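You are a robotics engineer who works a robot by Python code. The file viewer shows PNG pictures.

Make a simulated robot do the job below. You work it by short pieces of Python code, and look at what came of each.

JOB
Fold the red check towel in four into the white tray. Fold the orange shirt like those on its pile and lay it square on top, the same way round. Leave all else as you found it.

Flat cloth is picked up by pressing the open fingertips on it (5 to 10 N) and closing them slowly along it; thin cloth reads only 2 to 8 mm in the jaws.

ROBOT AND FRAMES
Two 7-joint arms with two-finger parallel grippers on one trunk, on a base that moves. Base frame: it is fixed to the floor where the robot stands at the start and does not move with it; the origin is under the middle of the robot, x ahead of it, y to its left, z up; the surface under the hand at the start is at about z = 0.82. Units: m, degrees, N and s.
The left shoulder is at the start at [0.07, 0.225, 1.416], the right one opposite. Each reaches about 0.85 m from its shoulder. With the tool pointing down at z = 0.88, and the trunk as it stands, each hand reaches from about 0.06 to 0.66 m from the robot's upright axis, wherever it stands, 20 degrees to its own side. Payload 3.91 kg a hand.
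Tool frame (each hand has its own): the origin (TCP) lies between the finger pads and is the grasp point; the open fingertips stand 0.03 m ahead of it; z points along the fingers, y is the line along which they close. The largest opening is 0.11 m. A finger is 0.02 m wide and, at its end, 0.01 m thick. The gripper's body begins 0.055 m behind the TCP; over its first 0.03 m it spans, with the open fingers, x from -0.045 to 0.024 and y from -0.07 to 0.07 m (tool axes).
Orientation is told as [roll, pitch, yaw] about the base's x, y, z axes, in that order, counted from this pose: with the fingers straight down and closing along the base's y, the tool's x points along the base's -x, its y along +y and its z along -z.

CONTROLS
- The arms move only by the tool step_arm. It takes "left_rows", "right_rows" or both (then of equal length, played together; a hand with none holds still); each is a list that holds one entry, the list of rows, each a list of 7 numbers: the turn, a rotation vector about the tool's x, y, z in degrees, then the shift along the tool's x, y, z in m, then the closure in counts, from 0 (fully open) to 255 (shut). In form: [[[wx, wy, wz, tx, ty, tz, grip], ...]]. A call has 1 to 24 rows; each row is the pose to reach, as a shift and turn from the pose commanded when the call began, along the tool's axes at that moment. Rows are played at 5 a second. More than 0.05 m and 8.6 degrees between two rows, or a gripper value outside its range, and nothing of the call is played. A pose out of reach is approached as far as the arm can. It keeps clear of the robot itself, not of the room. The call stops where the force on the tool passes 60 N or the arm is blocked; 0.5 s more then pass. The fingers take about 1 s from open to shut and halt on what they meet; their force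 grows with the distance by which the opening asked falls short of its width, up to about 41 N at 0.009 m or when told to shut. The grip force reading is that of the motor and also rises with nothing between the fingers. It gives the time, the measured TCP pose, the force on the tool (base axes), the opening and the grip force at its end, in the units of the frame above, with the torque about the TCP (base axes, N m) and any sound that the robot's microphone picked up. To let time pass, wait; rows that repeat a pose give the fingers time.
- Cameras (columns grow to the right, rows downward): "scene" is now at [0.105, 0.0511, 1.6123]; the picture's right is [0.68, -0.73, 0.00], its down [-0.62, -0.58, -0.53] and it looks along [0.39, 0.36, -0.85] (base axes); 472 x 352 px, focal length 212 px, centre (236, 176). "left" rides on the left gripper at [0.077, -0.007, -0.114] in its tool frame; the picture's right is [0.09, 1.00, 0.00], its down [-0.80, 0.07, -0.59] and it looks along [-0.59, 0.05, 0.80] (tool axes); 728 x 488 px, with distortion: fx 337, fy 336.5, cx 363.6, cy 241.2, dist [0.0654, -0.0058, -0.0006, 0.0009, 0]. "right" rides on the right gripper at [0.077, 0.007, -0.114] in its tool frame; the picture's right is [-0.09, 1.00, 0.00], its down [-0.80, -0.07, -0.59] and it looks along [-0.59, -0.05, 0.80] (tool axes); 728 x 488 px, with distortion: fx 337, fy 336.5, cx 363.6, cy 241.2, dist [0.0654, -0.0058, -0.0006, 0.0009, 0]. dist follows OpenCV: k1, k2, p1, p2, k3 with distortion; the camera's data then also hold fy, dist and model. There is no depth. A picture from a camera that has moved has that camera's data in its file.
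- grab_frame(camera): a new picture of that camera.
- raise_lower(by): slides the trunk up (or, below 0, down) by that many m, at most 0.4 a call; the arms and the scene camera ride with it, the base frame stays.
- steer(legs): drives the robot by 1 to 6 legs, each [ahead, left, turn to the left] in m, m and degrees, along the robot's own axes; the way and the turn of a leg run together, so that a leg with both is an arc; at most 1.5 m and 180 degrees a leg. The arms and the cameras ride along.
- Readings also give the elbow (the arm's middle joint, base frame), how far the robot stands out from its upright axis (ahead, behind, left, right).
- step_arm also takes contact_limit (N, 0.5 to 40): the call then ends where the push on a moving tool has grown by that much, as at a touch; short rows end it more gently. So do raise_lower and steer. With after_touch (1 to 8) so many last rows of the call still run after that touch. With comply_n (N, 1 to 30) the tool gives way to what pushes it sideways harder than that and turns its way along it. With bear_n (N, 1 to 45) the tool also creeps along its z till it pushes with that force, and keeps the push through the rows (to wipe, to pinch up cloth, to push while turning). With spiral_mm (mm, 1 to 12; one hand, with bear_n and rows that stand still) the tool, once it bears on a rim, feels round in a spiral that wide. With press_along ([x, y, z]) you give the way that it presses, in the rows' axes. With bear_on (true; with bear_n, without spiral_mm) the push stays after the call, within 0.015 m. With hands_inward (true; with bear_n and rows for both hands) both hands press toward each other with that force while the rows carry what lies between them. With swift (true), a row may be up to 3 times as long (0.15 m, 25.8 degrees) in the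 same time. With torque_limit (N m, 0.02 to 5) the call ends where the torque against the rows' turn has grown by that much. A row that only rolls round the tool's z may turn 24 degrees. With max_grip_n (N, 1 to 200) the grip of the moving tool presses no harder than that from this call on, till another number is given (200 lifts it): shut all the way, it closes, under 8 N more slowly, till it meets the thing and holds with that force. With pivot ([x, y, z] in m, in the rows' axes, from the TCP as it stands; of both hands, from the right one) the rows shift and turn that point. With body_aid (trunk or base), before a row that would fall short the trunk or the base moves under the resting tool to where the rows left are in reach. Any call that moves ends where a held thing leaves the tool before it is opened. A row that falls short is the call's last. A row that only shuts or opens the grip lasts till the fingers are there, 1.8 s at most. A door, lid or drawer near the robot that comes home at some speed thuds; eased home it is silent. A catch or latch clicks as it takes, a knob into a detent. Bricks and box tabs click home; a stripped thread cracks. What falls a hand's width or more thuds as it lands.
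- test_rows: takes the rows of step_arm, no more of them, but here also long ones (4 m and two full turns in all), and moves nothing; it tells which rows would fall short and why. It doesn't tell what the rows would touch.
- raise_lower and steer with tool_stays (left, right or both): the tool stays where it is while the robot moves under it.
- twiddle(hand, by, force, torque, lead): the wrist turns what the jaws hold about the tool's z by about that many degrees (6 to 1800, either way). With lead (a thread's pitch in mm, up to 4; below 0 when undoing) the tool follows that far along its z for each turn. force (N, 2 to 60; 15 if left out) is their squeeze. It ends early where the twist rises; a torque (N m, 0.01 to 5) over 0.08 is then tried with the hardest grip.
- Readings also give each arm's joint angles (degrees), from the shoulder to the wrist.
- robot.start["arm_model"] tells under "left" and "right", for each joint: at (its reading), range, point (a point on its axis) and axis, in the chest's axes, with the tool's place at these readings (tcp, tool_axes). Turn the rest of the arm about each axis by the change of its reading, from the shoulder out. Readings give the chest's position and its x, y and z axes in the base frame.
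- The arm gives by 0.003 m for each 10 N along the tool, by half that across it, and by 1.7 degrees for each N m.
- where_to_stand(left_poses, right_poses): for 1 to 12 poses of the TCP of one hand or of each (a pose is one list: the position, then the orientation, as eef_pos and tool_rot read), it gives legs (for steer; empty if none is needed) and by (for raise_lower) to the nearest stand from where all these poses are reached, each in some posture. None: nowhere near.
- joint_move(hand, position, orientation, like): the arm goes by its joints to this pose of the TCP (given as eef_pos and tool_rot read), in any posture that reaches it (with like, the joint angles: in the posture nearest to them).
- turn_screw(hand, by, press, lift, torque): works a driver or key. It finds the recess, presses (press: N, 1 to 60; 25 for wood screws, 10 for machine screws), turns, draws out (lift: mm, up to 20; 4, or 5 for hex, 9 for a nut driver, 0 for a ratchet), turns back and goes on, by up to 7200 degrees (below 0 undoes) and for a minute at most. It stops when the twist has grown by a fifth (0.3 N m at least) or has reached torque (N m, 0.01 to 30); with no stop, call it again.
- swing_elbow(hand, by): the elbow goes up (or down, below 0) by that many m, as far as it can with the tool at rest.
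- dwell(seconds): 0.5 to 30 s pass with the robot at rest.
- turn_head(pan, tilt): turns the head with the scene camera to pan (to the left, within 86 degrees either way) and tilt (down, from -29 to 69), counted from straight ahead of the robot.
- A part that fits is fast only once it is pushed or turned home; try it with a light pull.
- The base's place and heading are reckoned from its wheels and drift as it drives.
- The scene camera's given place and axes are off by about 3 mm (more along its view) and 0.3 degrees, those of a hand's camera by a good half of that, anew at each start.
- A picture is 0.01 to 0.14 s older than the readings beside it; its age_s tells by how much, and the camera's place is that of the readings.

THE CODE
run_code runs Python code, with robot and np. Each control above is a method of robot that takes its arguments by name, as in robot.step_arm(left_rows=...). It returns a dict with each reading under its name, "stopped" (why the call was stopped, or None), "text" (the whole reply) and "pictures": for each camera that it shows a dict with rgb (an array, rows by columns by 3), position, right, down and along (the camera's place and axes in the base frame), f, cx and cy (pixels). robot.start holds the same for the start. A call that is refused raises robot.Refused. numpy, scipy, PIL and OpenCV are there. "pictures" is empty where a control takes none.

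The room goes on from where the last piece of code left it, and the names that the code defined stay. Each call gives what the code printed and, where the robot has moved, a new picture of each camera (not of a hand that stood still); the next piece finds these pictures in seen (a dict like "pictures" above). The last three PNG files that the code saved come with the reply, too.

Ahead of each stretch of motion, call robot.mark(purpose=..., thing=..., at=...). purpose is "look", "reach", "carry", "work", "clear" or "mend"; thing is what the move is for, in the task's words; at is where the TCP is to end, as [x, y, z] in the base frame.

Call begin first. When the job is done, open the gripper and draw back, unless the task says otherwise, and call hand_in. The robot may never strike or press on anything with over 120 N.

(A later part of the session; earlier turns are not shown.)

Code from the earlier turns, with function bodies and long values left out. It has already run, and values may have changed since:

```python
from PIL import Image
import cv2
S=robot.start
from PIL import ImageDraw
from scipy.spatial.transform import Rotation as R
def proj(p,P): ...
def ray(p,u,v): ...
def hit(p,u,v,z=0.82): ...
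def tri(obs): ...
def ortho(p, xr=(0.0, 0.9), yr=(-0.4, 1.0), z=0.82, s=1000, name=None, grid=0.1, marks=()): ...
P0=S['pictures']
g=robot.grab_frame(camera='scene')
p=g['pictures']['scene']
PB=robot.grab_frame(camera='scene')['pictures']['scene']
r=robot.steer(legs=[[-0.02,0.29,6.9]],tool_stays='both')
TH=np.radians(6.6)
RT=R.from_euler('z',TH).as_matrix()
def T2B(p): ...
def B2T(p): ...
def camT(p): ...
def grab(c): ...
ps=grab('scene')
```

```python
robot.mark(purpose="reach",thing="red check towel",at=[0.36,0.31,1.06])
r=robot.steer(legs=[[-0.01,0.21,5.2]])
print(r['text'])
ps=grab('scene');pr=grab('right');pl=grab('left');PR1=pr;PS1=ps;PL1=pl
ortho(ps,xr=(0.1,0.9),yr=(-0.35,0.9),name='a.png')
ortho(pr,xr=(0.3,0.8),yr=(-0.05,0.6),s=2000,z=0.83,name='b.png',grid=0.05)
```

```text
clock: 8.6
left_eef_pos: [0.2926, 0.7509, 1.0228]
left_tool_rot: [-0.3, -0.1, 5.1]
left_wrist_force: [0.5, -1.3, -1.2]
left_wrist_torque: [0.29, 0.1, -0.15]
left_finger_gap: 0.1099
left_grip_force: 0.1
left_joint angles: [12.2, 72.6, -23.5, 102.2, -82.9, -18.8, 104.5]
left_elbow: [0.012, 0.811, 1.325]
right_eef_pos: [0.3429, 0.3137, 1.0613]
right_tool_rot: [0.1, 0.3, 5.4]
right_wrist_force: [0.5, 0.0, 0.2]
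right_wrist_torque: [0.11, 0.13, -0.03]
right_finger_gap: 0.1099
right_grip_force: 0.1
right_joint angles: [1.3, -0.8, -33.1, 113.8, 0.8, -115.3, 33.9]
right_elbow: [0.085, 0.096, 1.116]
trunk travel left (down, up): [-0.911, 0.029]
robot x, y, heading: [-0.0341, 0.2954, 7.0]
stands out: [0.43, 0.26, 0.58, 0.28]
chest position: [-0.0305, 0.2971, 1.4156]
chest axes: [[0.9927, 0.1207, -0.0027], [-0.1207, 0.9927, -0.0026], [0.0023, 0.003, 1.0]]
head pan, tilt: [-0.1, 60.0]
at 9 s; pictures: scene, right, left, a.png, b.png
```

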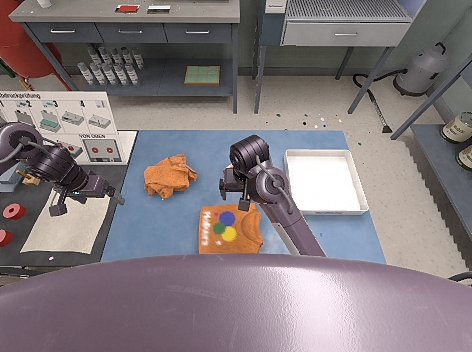

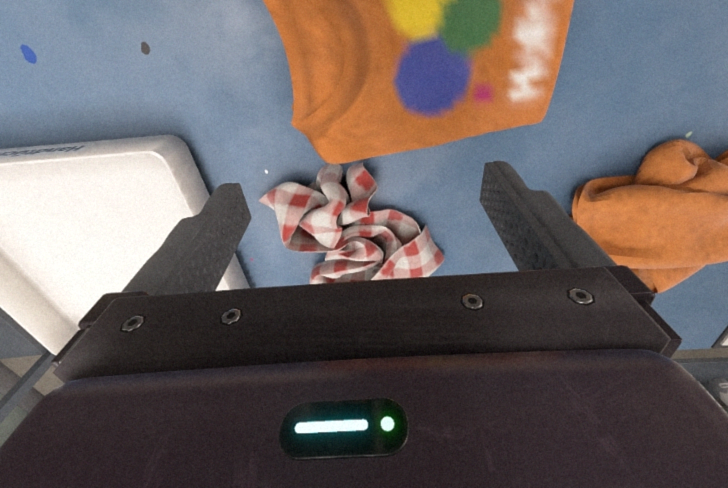

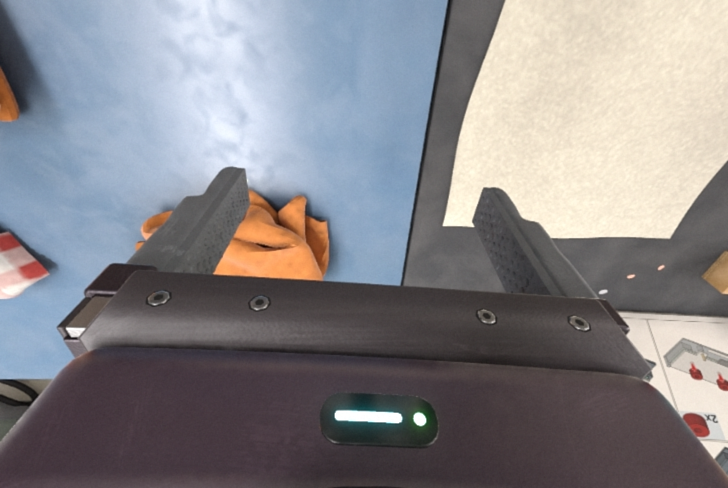

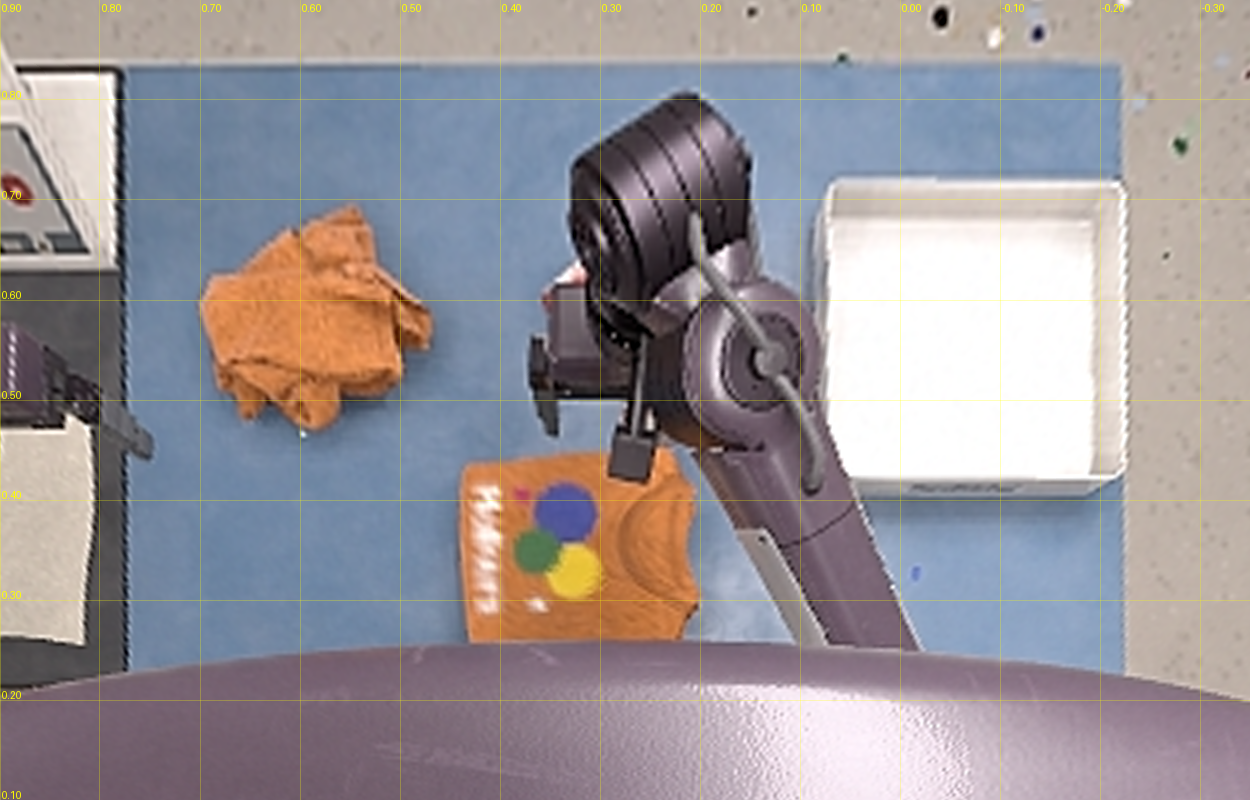

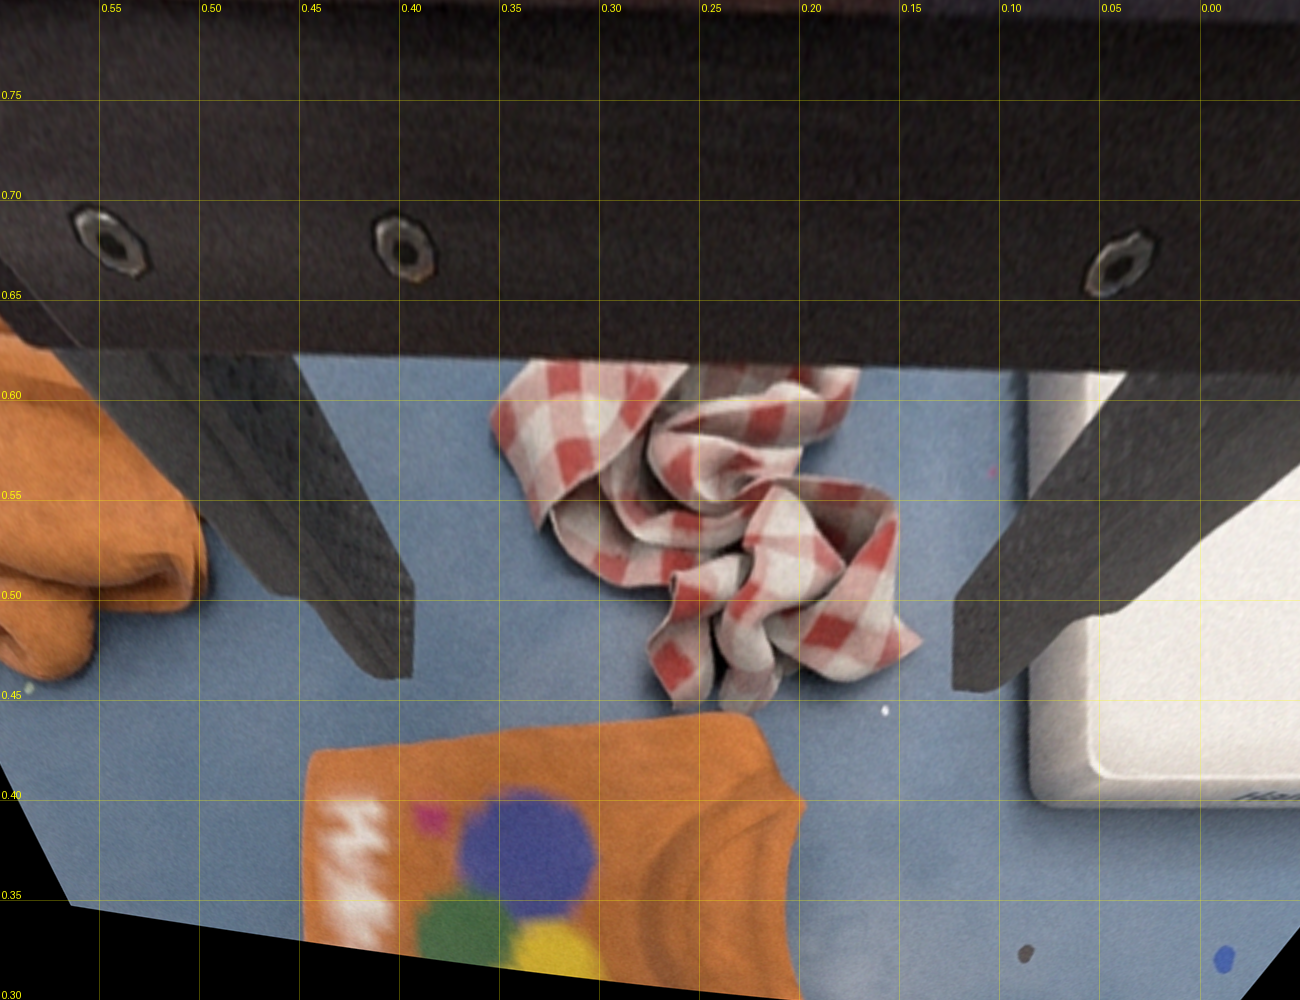

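```python
def crop(p,box,k=5,rot=True,name=None):
    u0,v0,u1,v1=box
    I=Image.fromarray(p['rgb'][v0:v1,u0:u1]).resize(((u1-u0)*k,(v1-v0)*k),Image.BICUBIC)
    if rot:I=I.rotate(180)
    D=ImageDraw.Draw(I,'RGBA');W,H=I.size
    st=20 if k>=4 else 50
    for u in range((u0//st+1)*st,u1,st):
        x=(u-u0+.5)*k; x=W-x if rot else x
        D.line([(x,0),(x,8)],fill=(255,255,0,255));D.text((x+2,8),str(u),fill=(255,255,0,255))
    for v in range((v0//st+1)*st,v1,st):
        y=(v-v0+.5)*k; y=H-y if rot else y
        D.line([(0,y),(8,y)],fill=(255,255,0,255));D.text((10,y-5),str(v),fill=(255,255,0,255))
    if name:I.save(name)
    return I
PR0=camT(P0['right']);PL0=camT(P0['left']);PS0=camT(P0['scene'])
crop(PR1,(245,150,460,295),6,name='a.png')
crop(PR0,(490,100,700,285),6,name='b.png')
crop(PL0,(20,130,295,290),5,name='c.png')
print('pink',tri([(PR1,483,93),(PL0,229,73)]))
print('white spot',tri([(PR1,266,171),(PR0,500.5,136.5),(PL0,36,147)]))
print('tray',hit(PS1,285,149,0.87),hit(PS1,369,209,0.87))
```

```text
pink (array([0.38022181, 0.36871189, 0.88275363]), [array([-0.8,  4.8]), array([-0.4, -5.9])])
white spot (array([0.45257282, 0.15279318, 0.81900647]), [array([-0.1,  2.8]), array([0.2, 1.2]), array([-0.6, -4.8])])
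tray [0.68224592 0.08752846 0.87      ] [ 0.40809525 -0.19260991  0.87      ]
at 9 s; pictures: a.png, b.png, c.png
```

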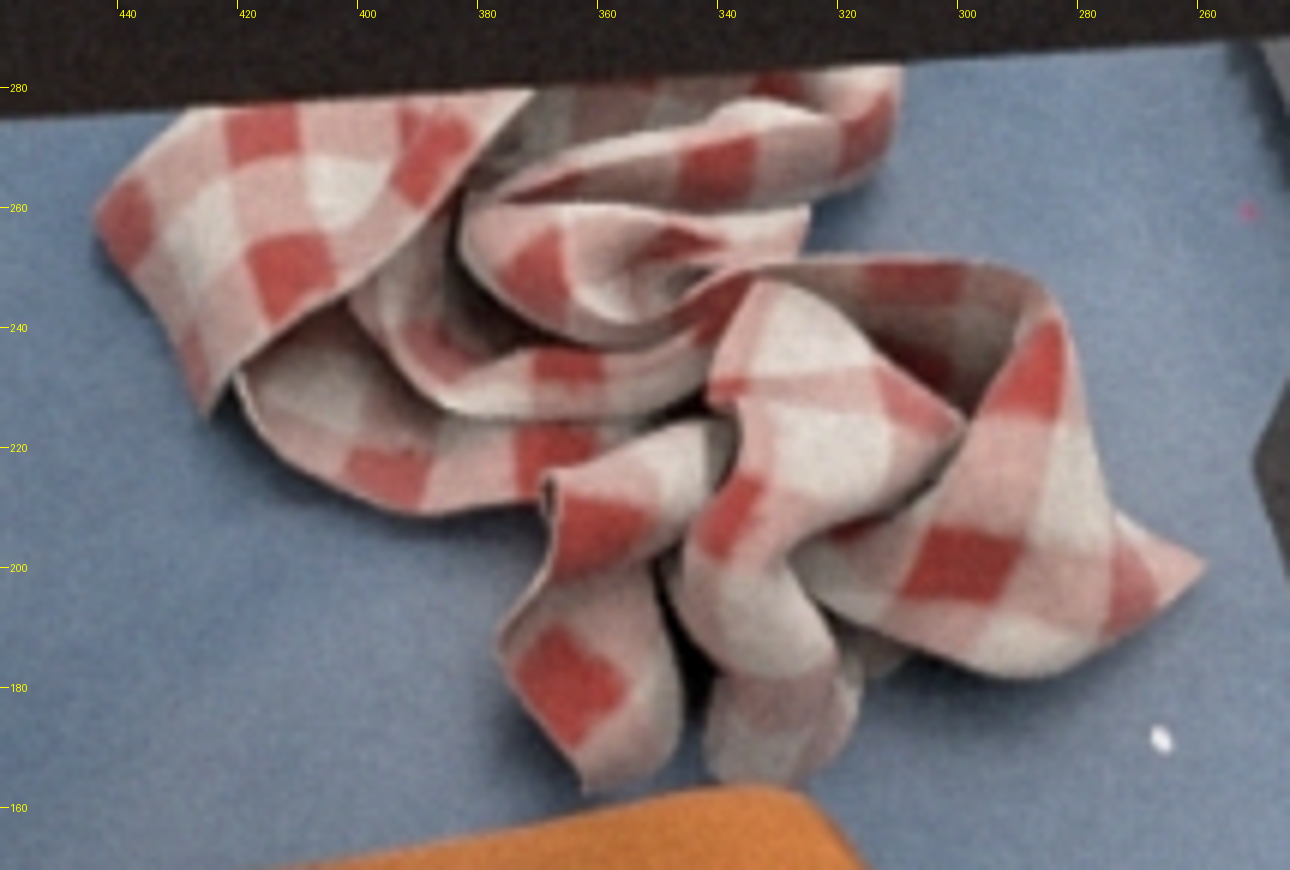

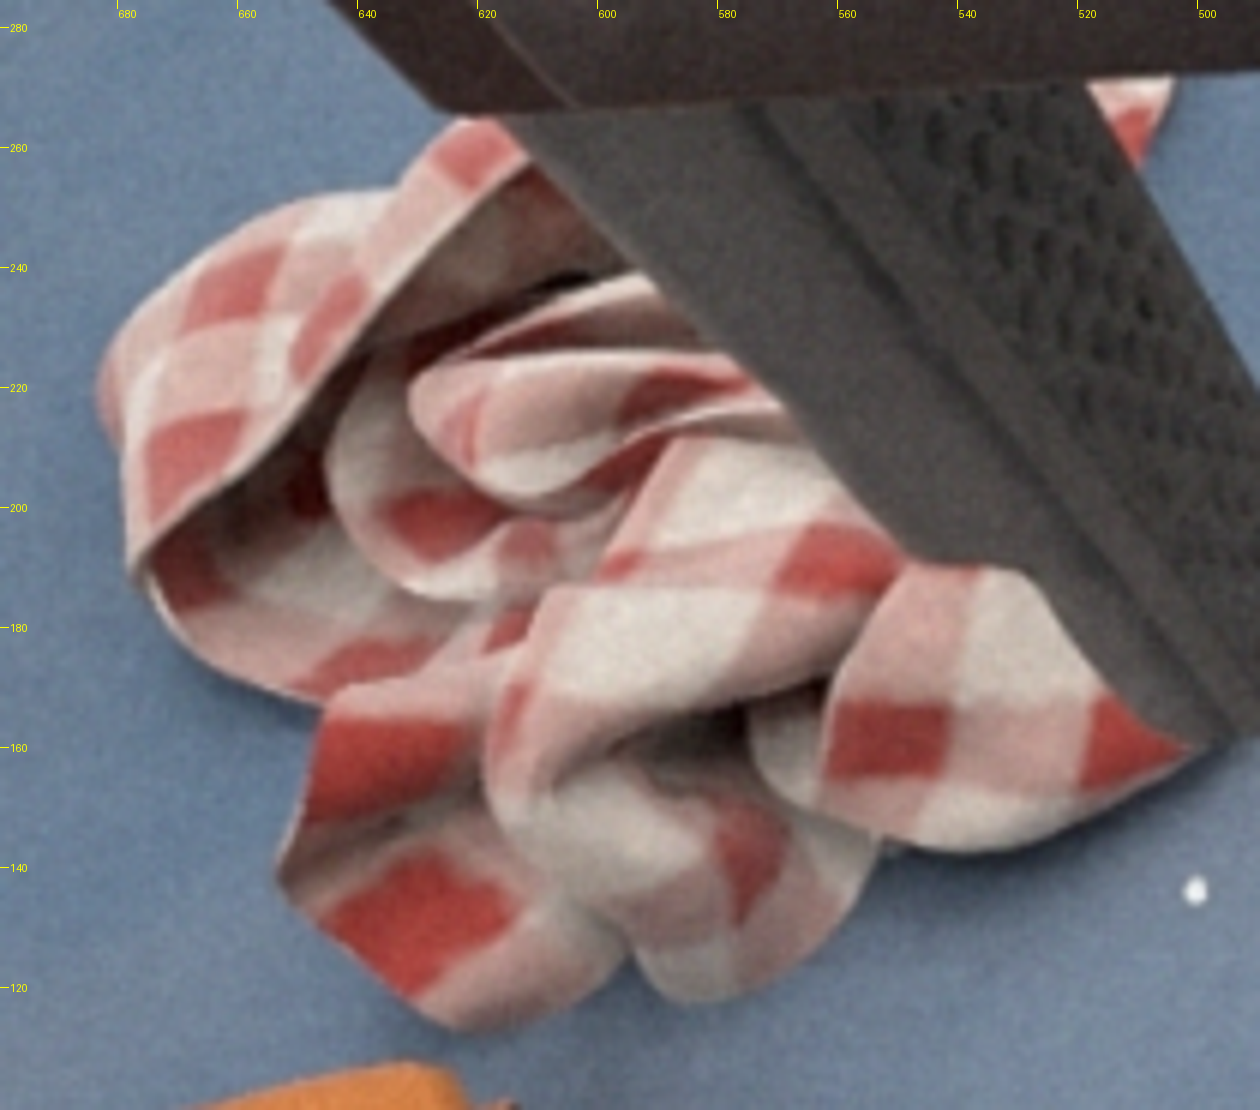

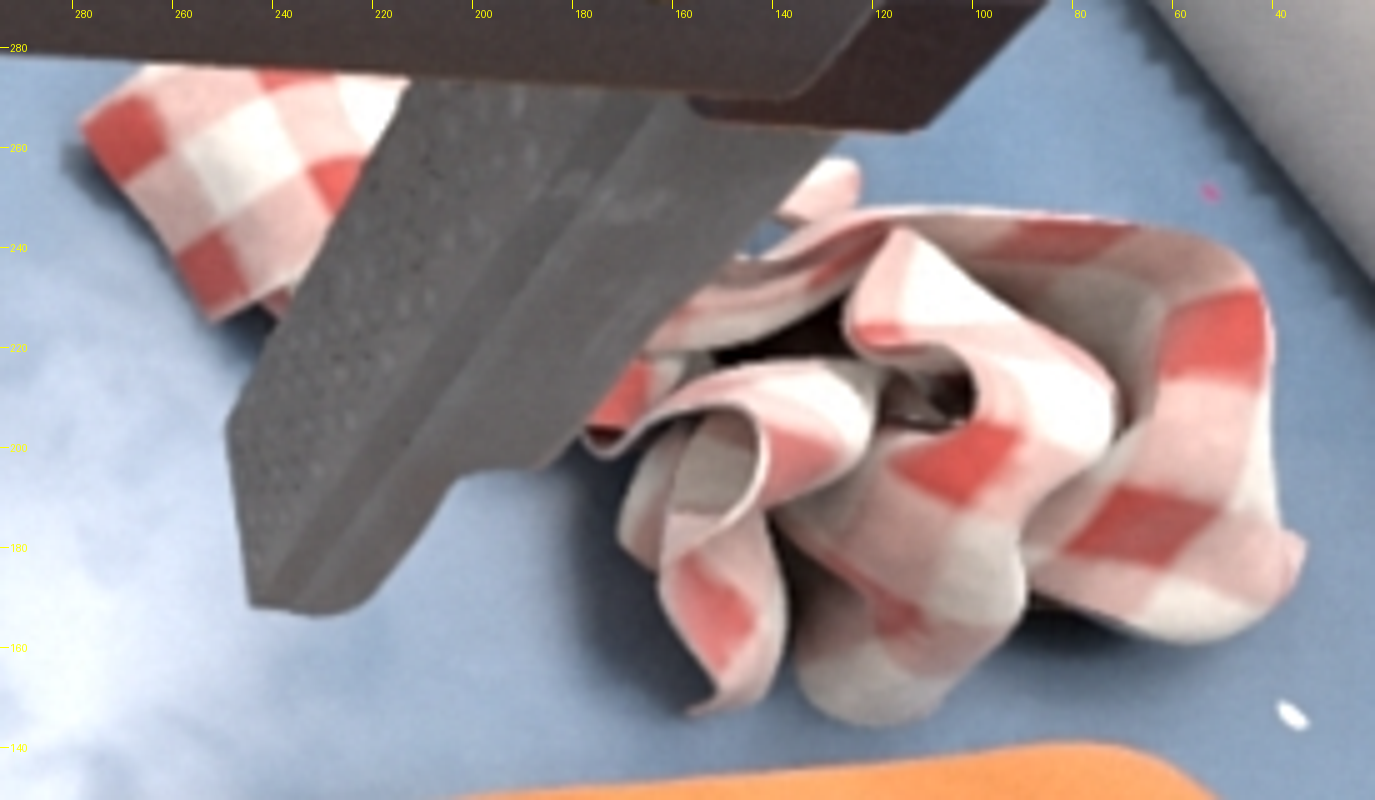

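```python
from scipy.interpolate import PchipInterpolator, CubicSpline
from scipy.spatial.transform import Slerp, RotationSpline
R0=np.diag([-1.,1,-1])
ST={'r':r}
GR={'left':0,'right':0}
def upd(r): ST['r']=r; return r
def cur(side):
    r=ST['r'];p=B2T(r[side+'_eef_pos'])
    M=RT.T@R.from_euler('xyz',r[side+'_tool_rot'],degrees=True).as_matrix()@R0
    return p,M
def ori(yaw=0,tilt=0,dirn=0):
    # fingers lean by tilt toward the horizontal direction dirn (deg, table frame); yaw first
    ax=np.array([np.sin(np.radians(dirn)),-np.cos(np.radians(dirn)),0])
    return R.from_rotvec(ax*np.radians(tilt)).as_matrix()@R.from_euler('z',yaw,degrees=True).as_matrix()@R0
def G(w): return float(np.clip(255*(1-w/0.11),0,255))
def plan(W,v=0.04,w=7.5,ease=True,lin=False,start=None):
    # W: side -> list of (p,M,g); None keeps the former value
    K={}
    for s,ws in W.items():
        p,M=cur(s) if start is None else start[s][:2]
        g=GR[s] if start is None else start[s][2]
        k=[(p,M,g)]
        for x in ws:
            x=list(x)+[None]*(3-len(x))
            k.append(tuple(k[-1][i] if x[i] is None else (np.asarray(x[i],float) if i<2 else x[i]) for i in range(3)))
        K[s]=k
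    n=len(next(iter(K.values())))
    T=[0]
    for i in range(1,n):
        T.append(T[-1]+max(max(np.linalg.norm(k[i][0]-k[i-1][0])/v,np.degrees(R.from_matrix(k[i-1][1].T@k[i][1]).magnitude())/w,0.05) for k in K.values()))
    T=np.array(T);N=max(1,int(np.ceil(T[-1]+(1.5 if ease and T[-1]>1.5 else 0))))
    while True:
        if ease and N>3:
            d=np.ones(N);d[0]=d[-1]=0.45
            if N>6:d[1]=d[-2]=0.85
        else:d=np.ones(N)
        t=np.clip(np.cumsum(d)/d.sum()*T[-1],0,T[-1])
        out={};ok=True
        for s,k in K.items():
            Pk=np.array([x[0] for x in k])
            Pp=np.stack([np.interp(t,T,Pk[:,j]) for j in range(3)],1) if lin or n==2 else PchipInterpolator(T,Pk)(t)
            Rr=Slerp(T,R.from_matrix([x[1] for x in k]))(t)
            gg=np.interp(t,T,[x[2] for x in k])
            out[s]=[(Pp[i],Rr[i].as_matrix(),gg[i]) for i in range(N)]
            seq=[k[0]]+out[s]
            for a,b in zip(seq,seq[1:]):
                if np.linalg.norm(a[0]-b[0])>min(0.048,v*1.25) or np.degrees(R.from_matrix(a[1].T@b[1]).magnitude())>8.3: ok=False
        if ok:return out
        N+=1
def torows(seq,p0,M0):
    return [[*np.degrees(R.from_matrix(M0.T@M).as_rotvec()).tolist(),*(M0.T@(p-p0)).tolist(),float(g)] for p,M,g in seq]
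def show(r=None):
    r=r or ST['r']
    for s in('left','right'):
        p,M=cur(s)
        print(s,np.round(p,4),'z',np.round(M[:,2],2),'y',np.round(M[:,1],2),'F',np.round(B2T(r[s+'_wrist_force']),1),'gap',r[s+'_finger_gap'],'gf',r[s+'_grip_force'],'q',np.round(r[s+'_joint angles']).astype(int).tolist())
    known=('clock','left_','right_','trunk','robot x','stands','chest','head')
    print('t',r['clock'],'chest z',r['chest position'][2],'stopped',r['stopped'],[l for l in r['text'].split('\n') if not l.startswith(known)])
def play(out,**kw):
    N=len(next(iter(out.values())));nc=int(np.ceil(N/24));sz=int(np.ceil(N/nc))
    base={s:cur(s) for s in out}
    for i in range(0,N,sz):
        a={s+'_rows':[torows(q[i:i+sz],*base[s])] for s,q in out.items()}
        r=upd(robot.step_arm(**a,**kw))
        for s,q in out.items():
            GR[s]=q[i:i+sz][-1][2];base[s]=q[i:i+sz][-1][:2]
        if r['stopped']: print('STOP',r['stopped']);break
    return r
def move(L=None,Rr=None,v=0.04,w=7.5,ease=True,lin=False,quiet=False,**kw):
    W={}
    if L:W['left']=L
    if Rr:W['right']=Rr
    r=play(plan(W,v,w,ease,lin),**kw)
    if not quiet:show(r)
    return r
def test(L=None,Rr=None):
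    a={}
    for s,ws in(('left',L),('right',Rr)):
        if ws:
            p,M=cur(s);seq=[]
            pp,MM=p,M
            for x in ws:
                pp=pp if x[0] is None else np.asarray(x[0],float);MM=MM if len(x)<2 or x[1] is None else x[1]
                seq.append((pp,MM,GR[s]))
            a[s+'_rows']=[torows(seq,p,M)]
    t=robot.test_rows(**a);print(t['text']);return t
def mark(purpose,thing,at): robot.mark(purpose=purpose,thing=thing,at=[round(float(x),3) for x in T2B(at)])
show()
t=test(L=[([0.48,0.42,1.0],ori(0)),([0.54,0.33,0.85],ori(0))],Rr=[([0.49,0.17,1.0],ori(0)),([0.48,0.14,0.85],ori(0))])
t=test(Rr=[([0.69,0.17,0.85],ori(0))])
t=test(Rr=[([0.69,0.17,0.85],ori(0,20))])
t=test(Rr=[([0.76,0.17,0.85],ori(0,30))])
```

```text
left [0.377  0.7123 1.0228] z [ 0.   -0.01 -1.  ] y [ 0.03  1.   -0.01] F [ 0.3 -1.3 -1.2] gap 0.1099 gf 0.1 q [12, 73, -24, 102, -83, -19, 104]
right [0.3767 0.2722 1.0613] z [-0.01  0.   -1.  ] y [0.02 1.   0.  ] F [ 0.5 -0.1  0.2] gap 0.1099 gf 0.1 q [1, -1, -33, 114, 1, -115, 34]
t 8.6 chest z 1.4156 stopped None []
right hand would fall short: row 1 (row 1: the arm would meet the robot's body; short by 0.14 m and 1.0 degrees; another posture of the arm reaches the last pose; with body_aid the robot looks for a place from which the rows are in reach)
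right hand would fall short: row 1 (row 1: the arm is stretched; short by 0.074 m and 0.0 degrees; the last pose is in reach with the trunk moved by -0.2 m; with body_aid the robot looks for a place from which the rows are in reach)
right hand would fall short: row 1 (row 1: the arm is stretched; short by 0.025 m and 1.0 degrees; the last pose is in reach with the trunk moved by -0.15 m; with body_aid the robot looks for a place from which the rows are in reach)
right hand would fall short: row 1 (row 1: the arm is stretched; short by 0.074 m and 5.0 degrees; the last pose is in reach with the trunk moved by -0.15 m; with body_aid the robot looks for a place from which the rows are in reach)
at 9 s; pictures: scene
```

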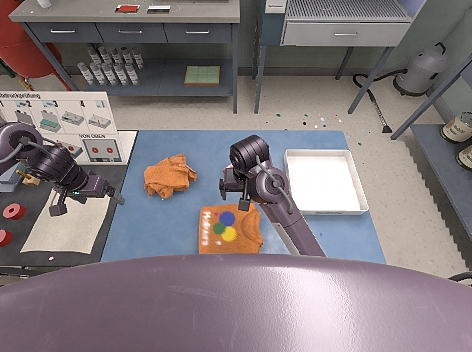

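```python
from scipy.optimize import least_squares
AM=S['arm_model']
def fk(side,q,chest=None,full=False):
    m=AM[side];Rm=np.eye(3);t=np.zeros(3);pts=[]
    for i in range(7):
        a=np.array(m['axis'][i]);a=a/np.linalg.norm(a);p=np.array(m['point'][i])
        pts.append(Rm@p+t)
        Ri=R.from_rotvec(a*np.radians(q[i]-m['at'][i])).as_matrix()
        t=t+Rm@(p-Ri@p);Rm=Rm@Ri
    p=Rm@np.array(m['tcp'])+t;M=Rm@np.array(m['tool_axes']).T
    if chest is None:
        r=ST['r'];C=RT.T@np.array(r['chest axes']).T;c=B2T(r['chest position'])
    else: C=np.eye(3);c=np.array(chest)
    if full:return C@p+c,C@M,np.array(pts)@C.T+c
    return C@p+c,C@M
for s in('left','right'):
    print(fk(s,ST['r'][s+'_joint angles'])[0],cur(s)[0])
def ik(side,p,M,q0=None,chest=None,w0=0.0003):
    rg=np.array(AM[side]['range']);q0=np.array(ST['r'][side+'_joint angles'] if q0 is None else q0,float)
    q0=np.clip(q0,rg[:,0]+1,rg[:,1]-1)
    def f(q):
        a,B=fk(side,q,chest)
        return np.r_[(a-p)*10,R.from_matrix(M.T@B).as_rotvec()*2,(q-q0)*w0]
    s=least_squares(f,q0,bounds=(rg[:,0]+.5,rg[:,1]-.5),max_nfev=60)
    e=f(s.x);return s.x,np.linalg.norm(e[:3])/10,np.degrees(np.linalg.norm(e[3:6])/2)
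for cz in(1.41,1.33,1.26,1.2):
    for P_,tl in(([0.72,0.15,0.85],0),([0.78,0.15,0.85],25),([0.48,0.15,0.85],0),([0.3,0.2,0.91],0),([0.5,0.15,1.3],60)):
        q,e,ea=ik('right',np.array(P_),ori(0,tl),q0=[20,40,-30,80,-30,-50,40],chest=[0.004,0.298,cz])
        print(cz,P_,tl,np.round(q).astype(int),round(e,3),round(ea,1))
t=test(Rr=[([0.49,0.17,1.0],ori(0)),([0.48,0.14,0.85],ori(0))])
t=test(L=[([0.48,0.42,1.0],ori(0)),([0.54,0.33,0.85],ori(0))])
```

```text
[0.37411864 0.70956925 1.02507512] [0.37696718 0.712293   1.0228    ]
[0.3735814  0.2696418  1.06230994] [0.37668331 0.27220909 1.0613    ]
1.41 [0.72, 0.15, 0.85] 0 [ 55  -6  -4   7   0 -50   7] 0.059 11.8
1.41 [0.78, 0.15, 0.85] 25 [ 53  -5 -10   7   0 -28  11] 0.07 7.8
1.41 [0.48, 0.15, 0.85] 0 [ 13   5 -13  69 -37 -78  48] 0.0 0.0
1.41 [0.3, 0.2, 0.91] 0 [-20   9 -22 111 -22 -89  46] 0.0 0.0
1.41 [0.5, 0.15, 1.3] 60 [ 14  20 -18 138 -17 -89  43] 0.0 0.0
1.33 [0.72, 0.15, 0.85] 0 [ 61  -6  -4   7   0 -61   7] 0.033 7.5
1.33 [0.78, 0.15, 0.85] 25 [ 59  -6  -9   7   0 -36  11] 0.034 5.1
1.33 [0.48, 0.15, 0.85] 0 [  8  -3  -4  85 -29 -94  34] 0.0 0.0
1.33 [0.3, 0.2, 0.91] 0 [ -21    7  -23  124  -12 -102   36] 0.0 0.0
1.33 [0.5, 0.15, 1.3] 60 [122  49 -93 133 -83 -29 171] 0.003 1.4
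1.26 [0.72, 0.15, 0.85] 0 [ 67  -6  -3   7   0 -70   7] 0.017 4.1
1.26 [0.78, 0.15, 0.85] 25 [ 65  -6  -8   7   0 -45  10] 0.012 2.1
1.26 [0.48, 0.15, 0.85] 0 [   8   -6   -4   96  -20 -105   24] 0.0 0.0
1.26 [0.3, 0.2, 0.91] 0 [ -16    8  -28  132   -1 -114   30] 0.0 0.1
1.26 [0.5, 0.15, 1.3] 60 [136  46 -96 127 -83 -17 171] 0.0 0.0
1.2 [0.72, 0.15, 0.85] 0 [ 72  -7  -2   7   0 -78   7] 0.007 1.8
1.2 [0.78, 0.15, 0.85] 25 [ 67  -4 -14  14 -11 -56  22] 0.0 0.0
1.2 [0.48, 0.15, 0.85] 0 [  11   -6   -6  102  -12 -114   18] 0.0 0.0
1.2 [0.3, 0.2, 0.91] 0 [ -17   10  -28  141    0 -114   30] 0.016 7.4
1.2 [0.5, 0.15, 1.3] 60 [145  44 -96 120 -83  -8 166] 0.0 0.0
right hand would fall short: row 1 (row 1: the arm would meet the robot's body; short by 0.134 m and 1.0 degrees; another posture of the arm reaches the last pose; with body_aid the robot looks for a place from which the rows are in reach)
every row is in reach
at 9 s; pictures: scene
```

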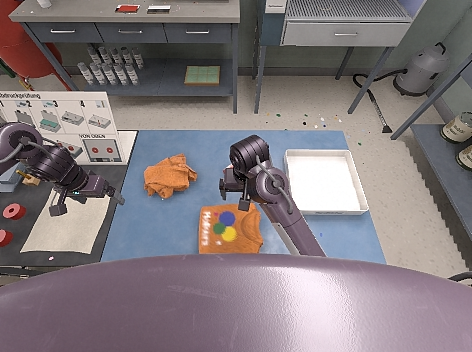

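```python
def rpy(M): return R.from_matrix(RT@M@R0.T).as_euler('xyz',degrees=True).tolist()
def jmove(side,p,M,like=None):
    kw={} if like is None else {'like':[float(x) for x in like]}
    r=upd(robot.joint_move(hand=side,position=T2B(p).tolist(),orientation=rpy(M),**kw));show(r);return r
q,e,ea=ik('right',np.array([0.51,0.18,0.99]),ori(0),q0=[25,35,-30,85,-35,-60,50]);print(np.round(q),e,ea)
mark('reach','red check towel',[0.51,0.18,0.99])
jmove('right',[0.51,0.18,0.99],ori(0),like=q)
mark('reach','red check towel',[0.52,0.41,0.99])
move(L=[([0.52,0.41,0.99],ori(0),0)])
pr=grab('right');pl=grab('left');ps=grab('scene');PR2,PL2,PS2=pr,pl,ps
ortho(pr,xr=(0.42,0.76),yr=(0.08,0.44),s=3000,z=0.83,name='a.png',grid=0.05)
ortho(pl,xr=(0.42,0.76),yr=(0.08,0.44),s=3000,z=0.83,name='b.png',grid=0.05)
```

```text
[  15.   -7.   -4.   85.  -30. -102.   36.] 1.2275865536626736e-05 0.006741677156707407
left [0.3774 0.7114 1.023 ] z [ 0. -0. -1.] y [ 0.03  1.   -0.  ] F [-0.1 -0.5 -1. ] gap 0.1099 gf 0.1 q [12, 73, -23, 102, -83, -19, 104]
right [0.5102 0.1802 0.9901] z [-0. -0. -1.] y [ 0.  1. -0.] F [-0.  -0.2 -0.7] gap 0.1099 gf 0.0 q [14, -7, -4, 86, -30, -102, 35]
t 10.7 chest z 1.4154 stopped None []
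left [0.5191 0.4094 0.9905] z [ 0. -0. -1.] y [-0.  1. -0.] F [-0.1 -0.1 -0.4] gap 0.1099 gf 0.1 q [75, 23, -97, 74, -74, -10, 140]
right [0.5104 0.1794 0.9898] z [-0. -0. -1.] y [ 0.  1. -0.] F [-0.2 -0.6 -1.5] gap 0.1099 gf 0.0 q [14, -7, -4, 86, -30, -102, 35]
t 13.7 chest z 1.4153 stopped None ["left joints allow a turn about the tool's z of: [340.0, -40.0]"]
at 14 s; pictures: scene, right, left, a.png, b.png
```

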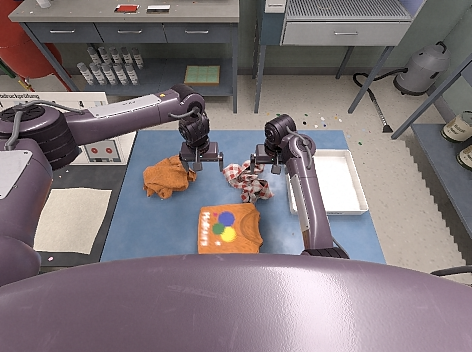

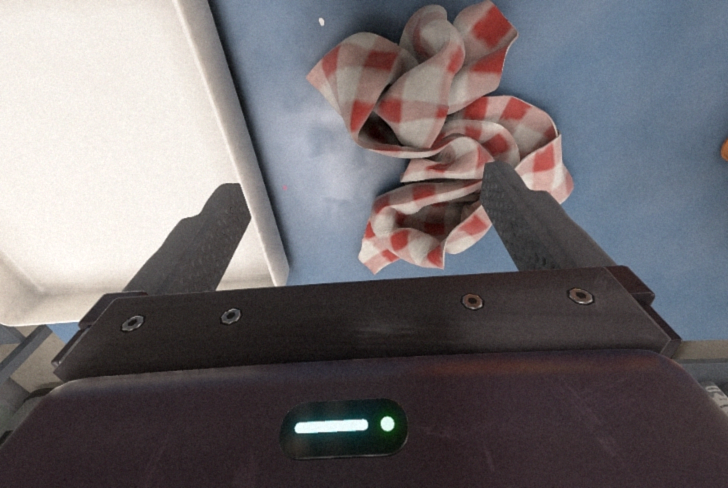

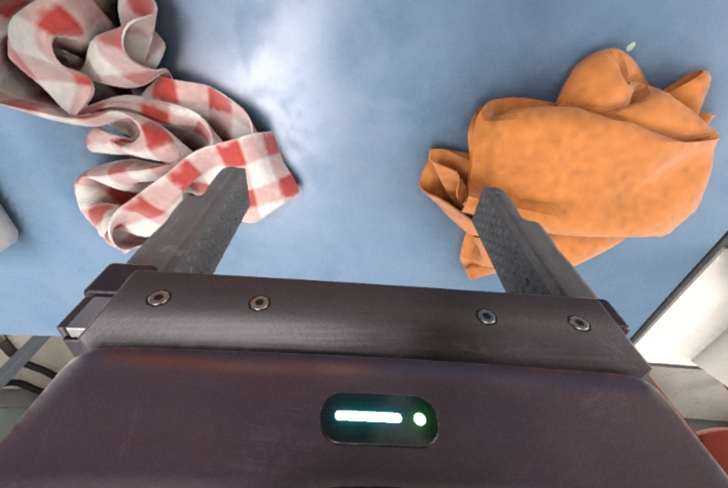

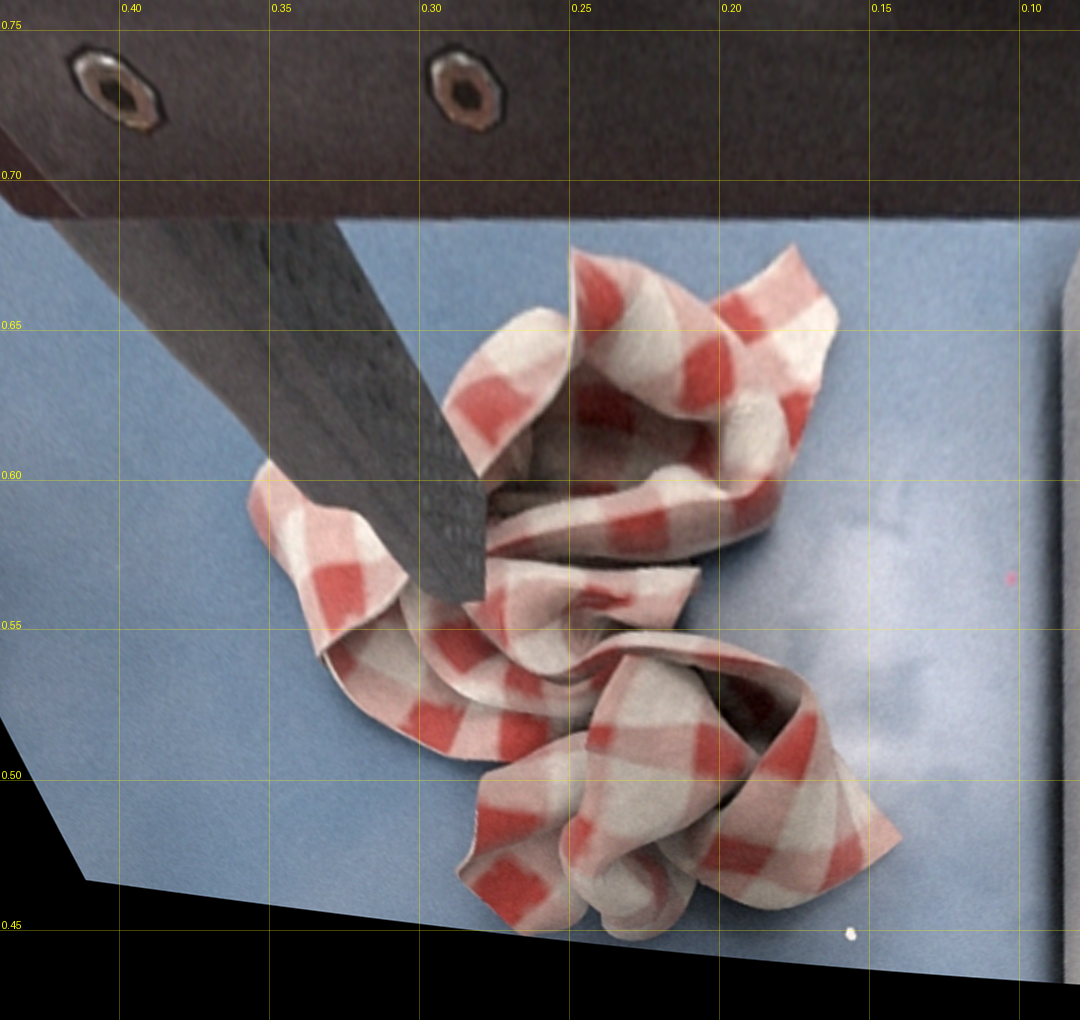

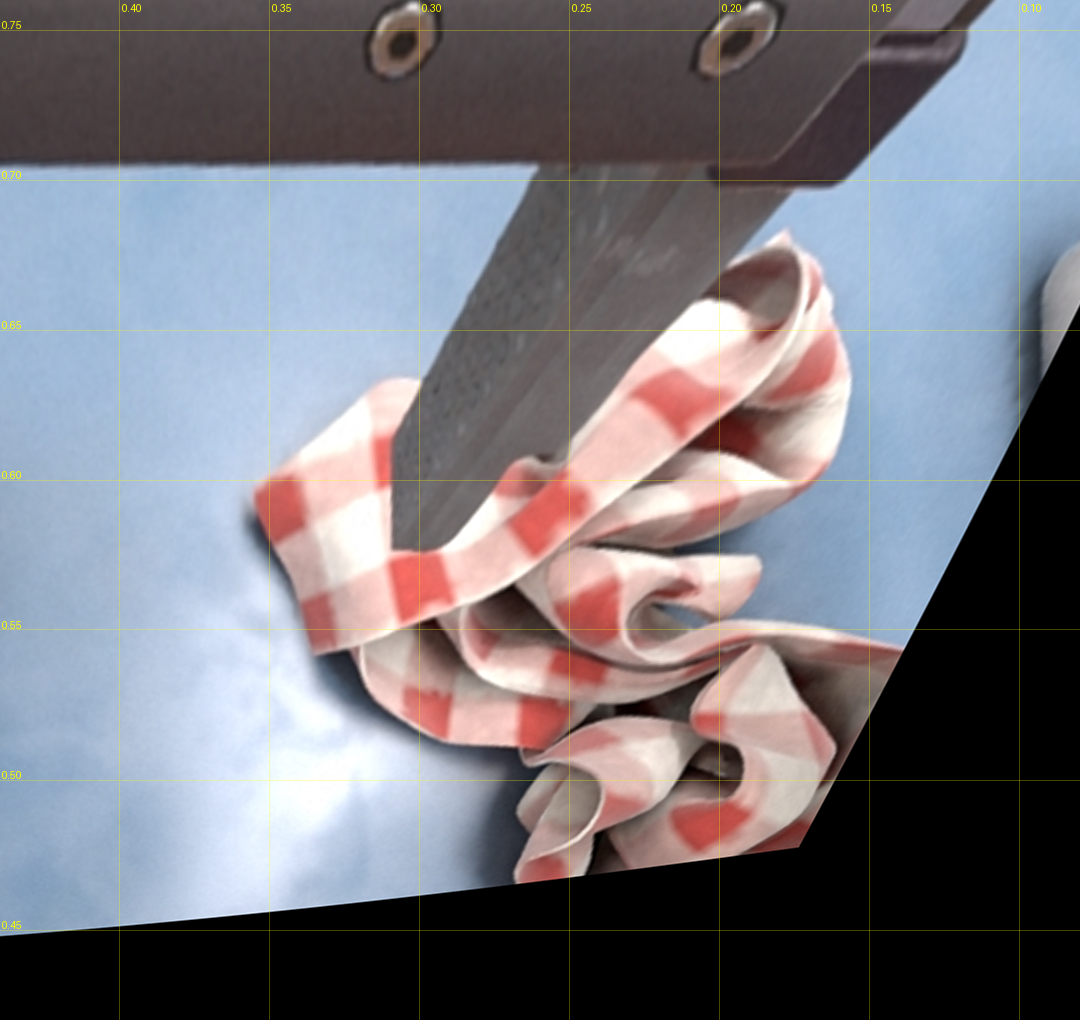

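```python
crop(PL2,(200,70,320,230),7,name='a.png')
crop(PR2,(470,70,600,220),7,name='b.png')
I=crop(PL1,(0,215,70,310),10,name='c.png')
print(tri([(PL2,272,131),(PR2,561,134),(PR1,425,225)]))
```

```text
(array([0.54189852, 0.33445789, 0.82538283]), [array([-0.4, -2.2]), array([-3.4, -1.4]), array([2.3, 2.3])])
at 14 s; pictures: a.png, b.png, c.png
```

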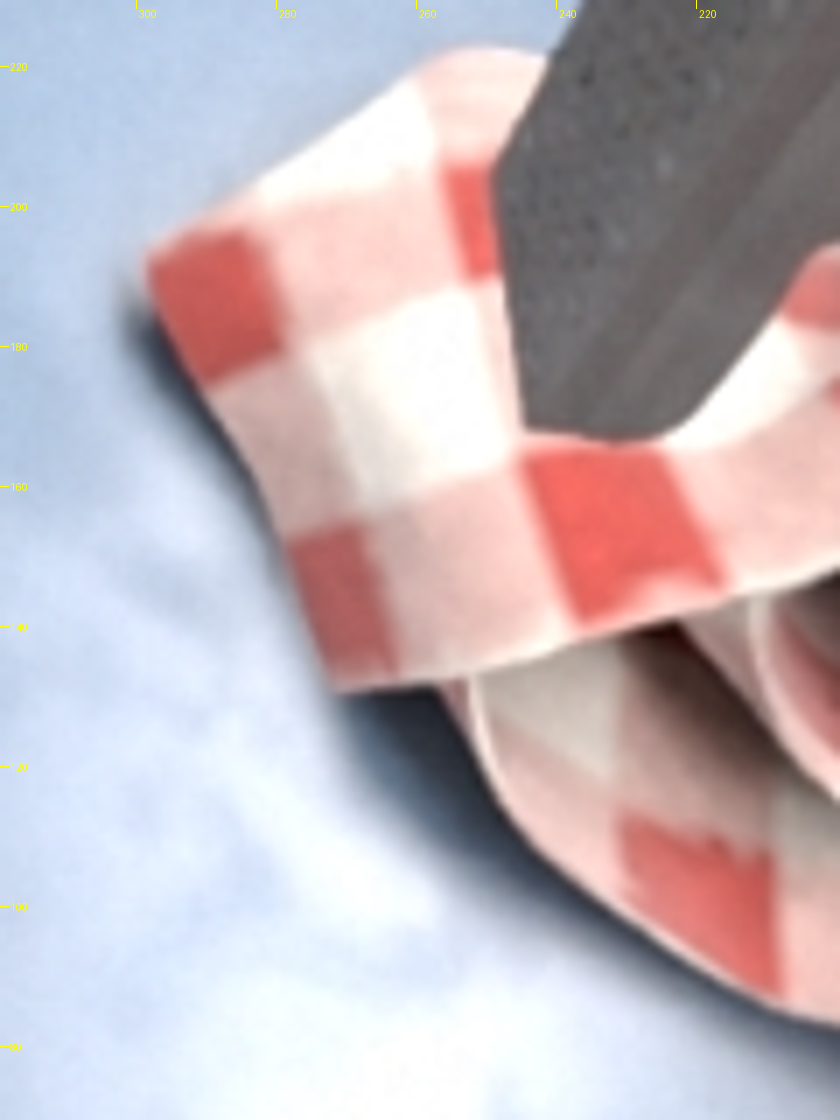

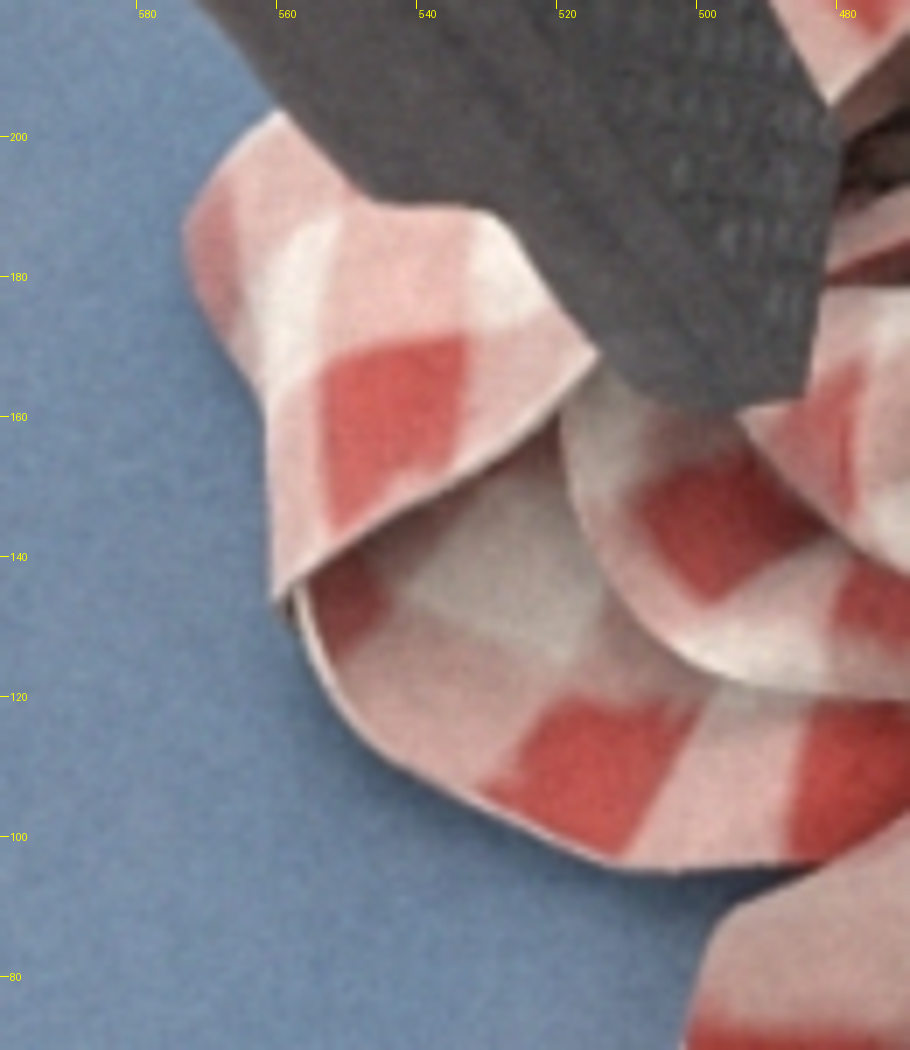

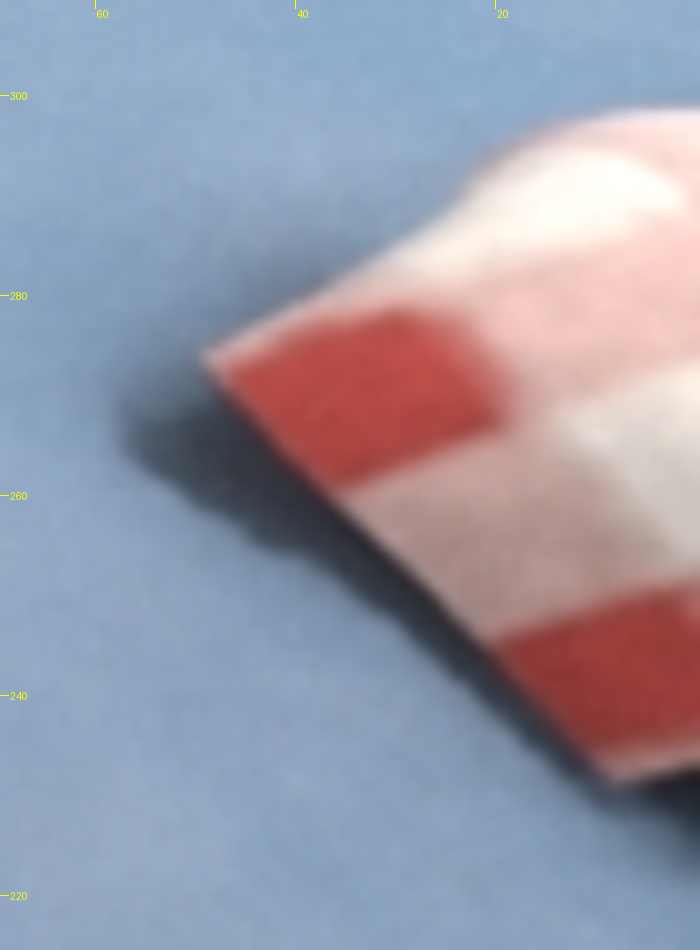

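```python
crop(PR2,(345,140,505,280),7,name='a.png')
crop(PL2,(60,110,220,265),7,name='b.png')
crop(PR2,(295,0,535,170),5,name='c.png')
```

```text
at 14 s; pictures: a.png, b.png, c.png
```

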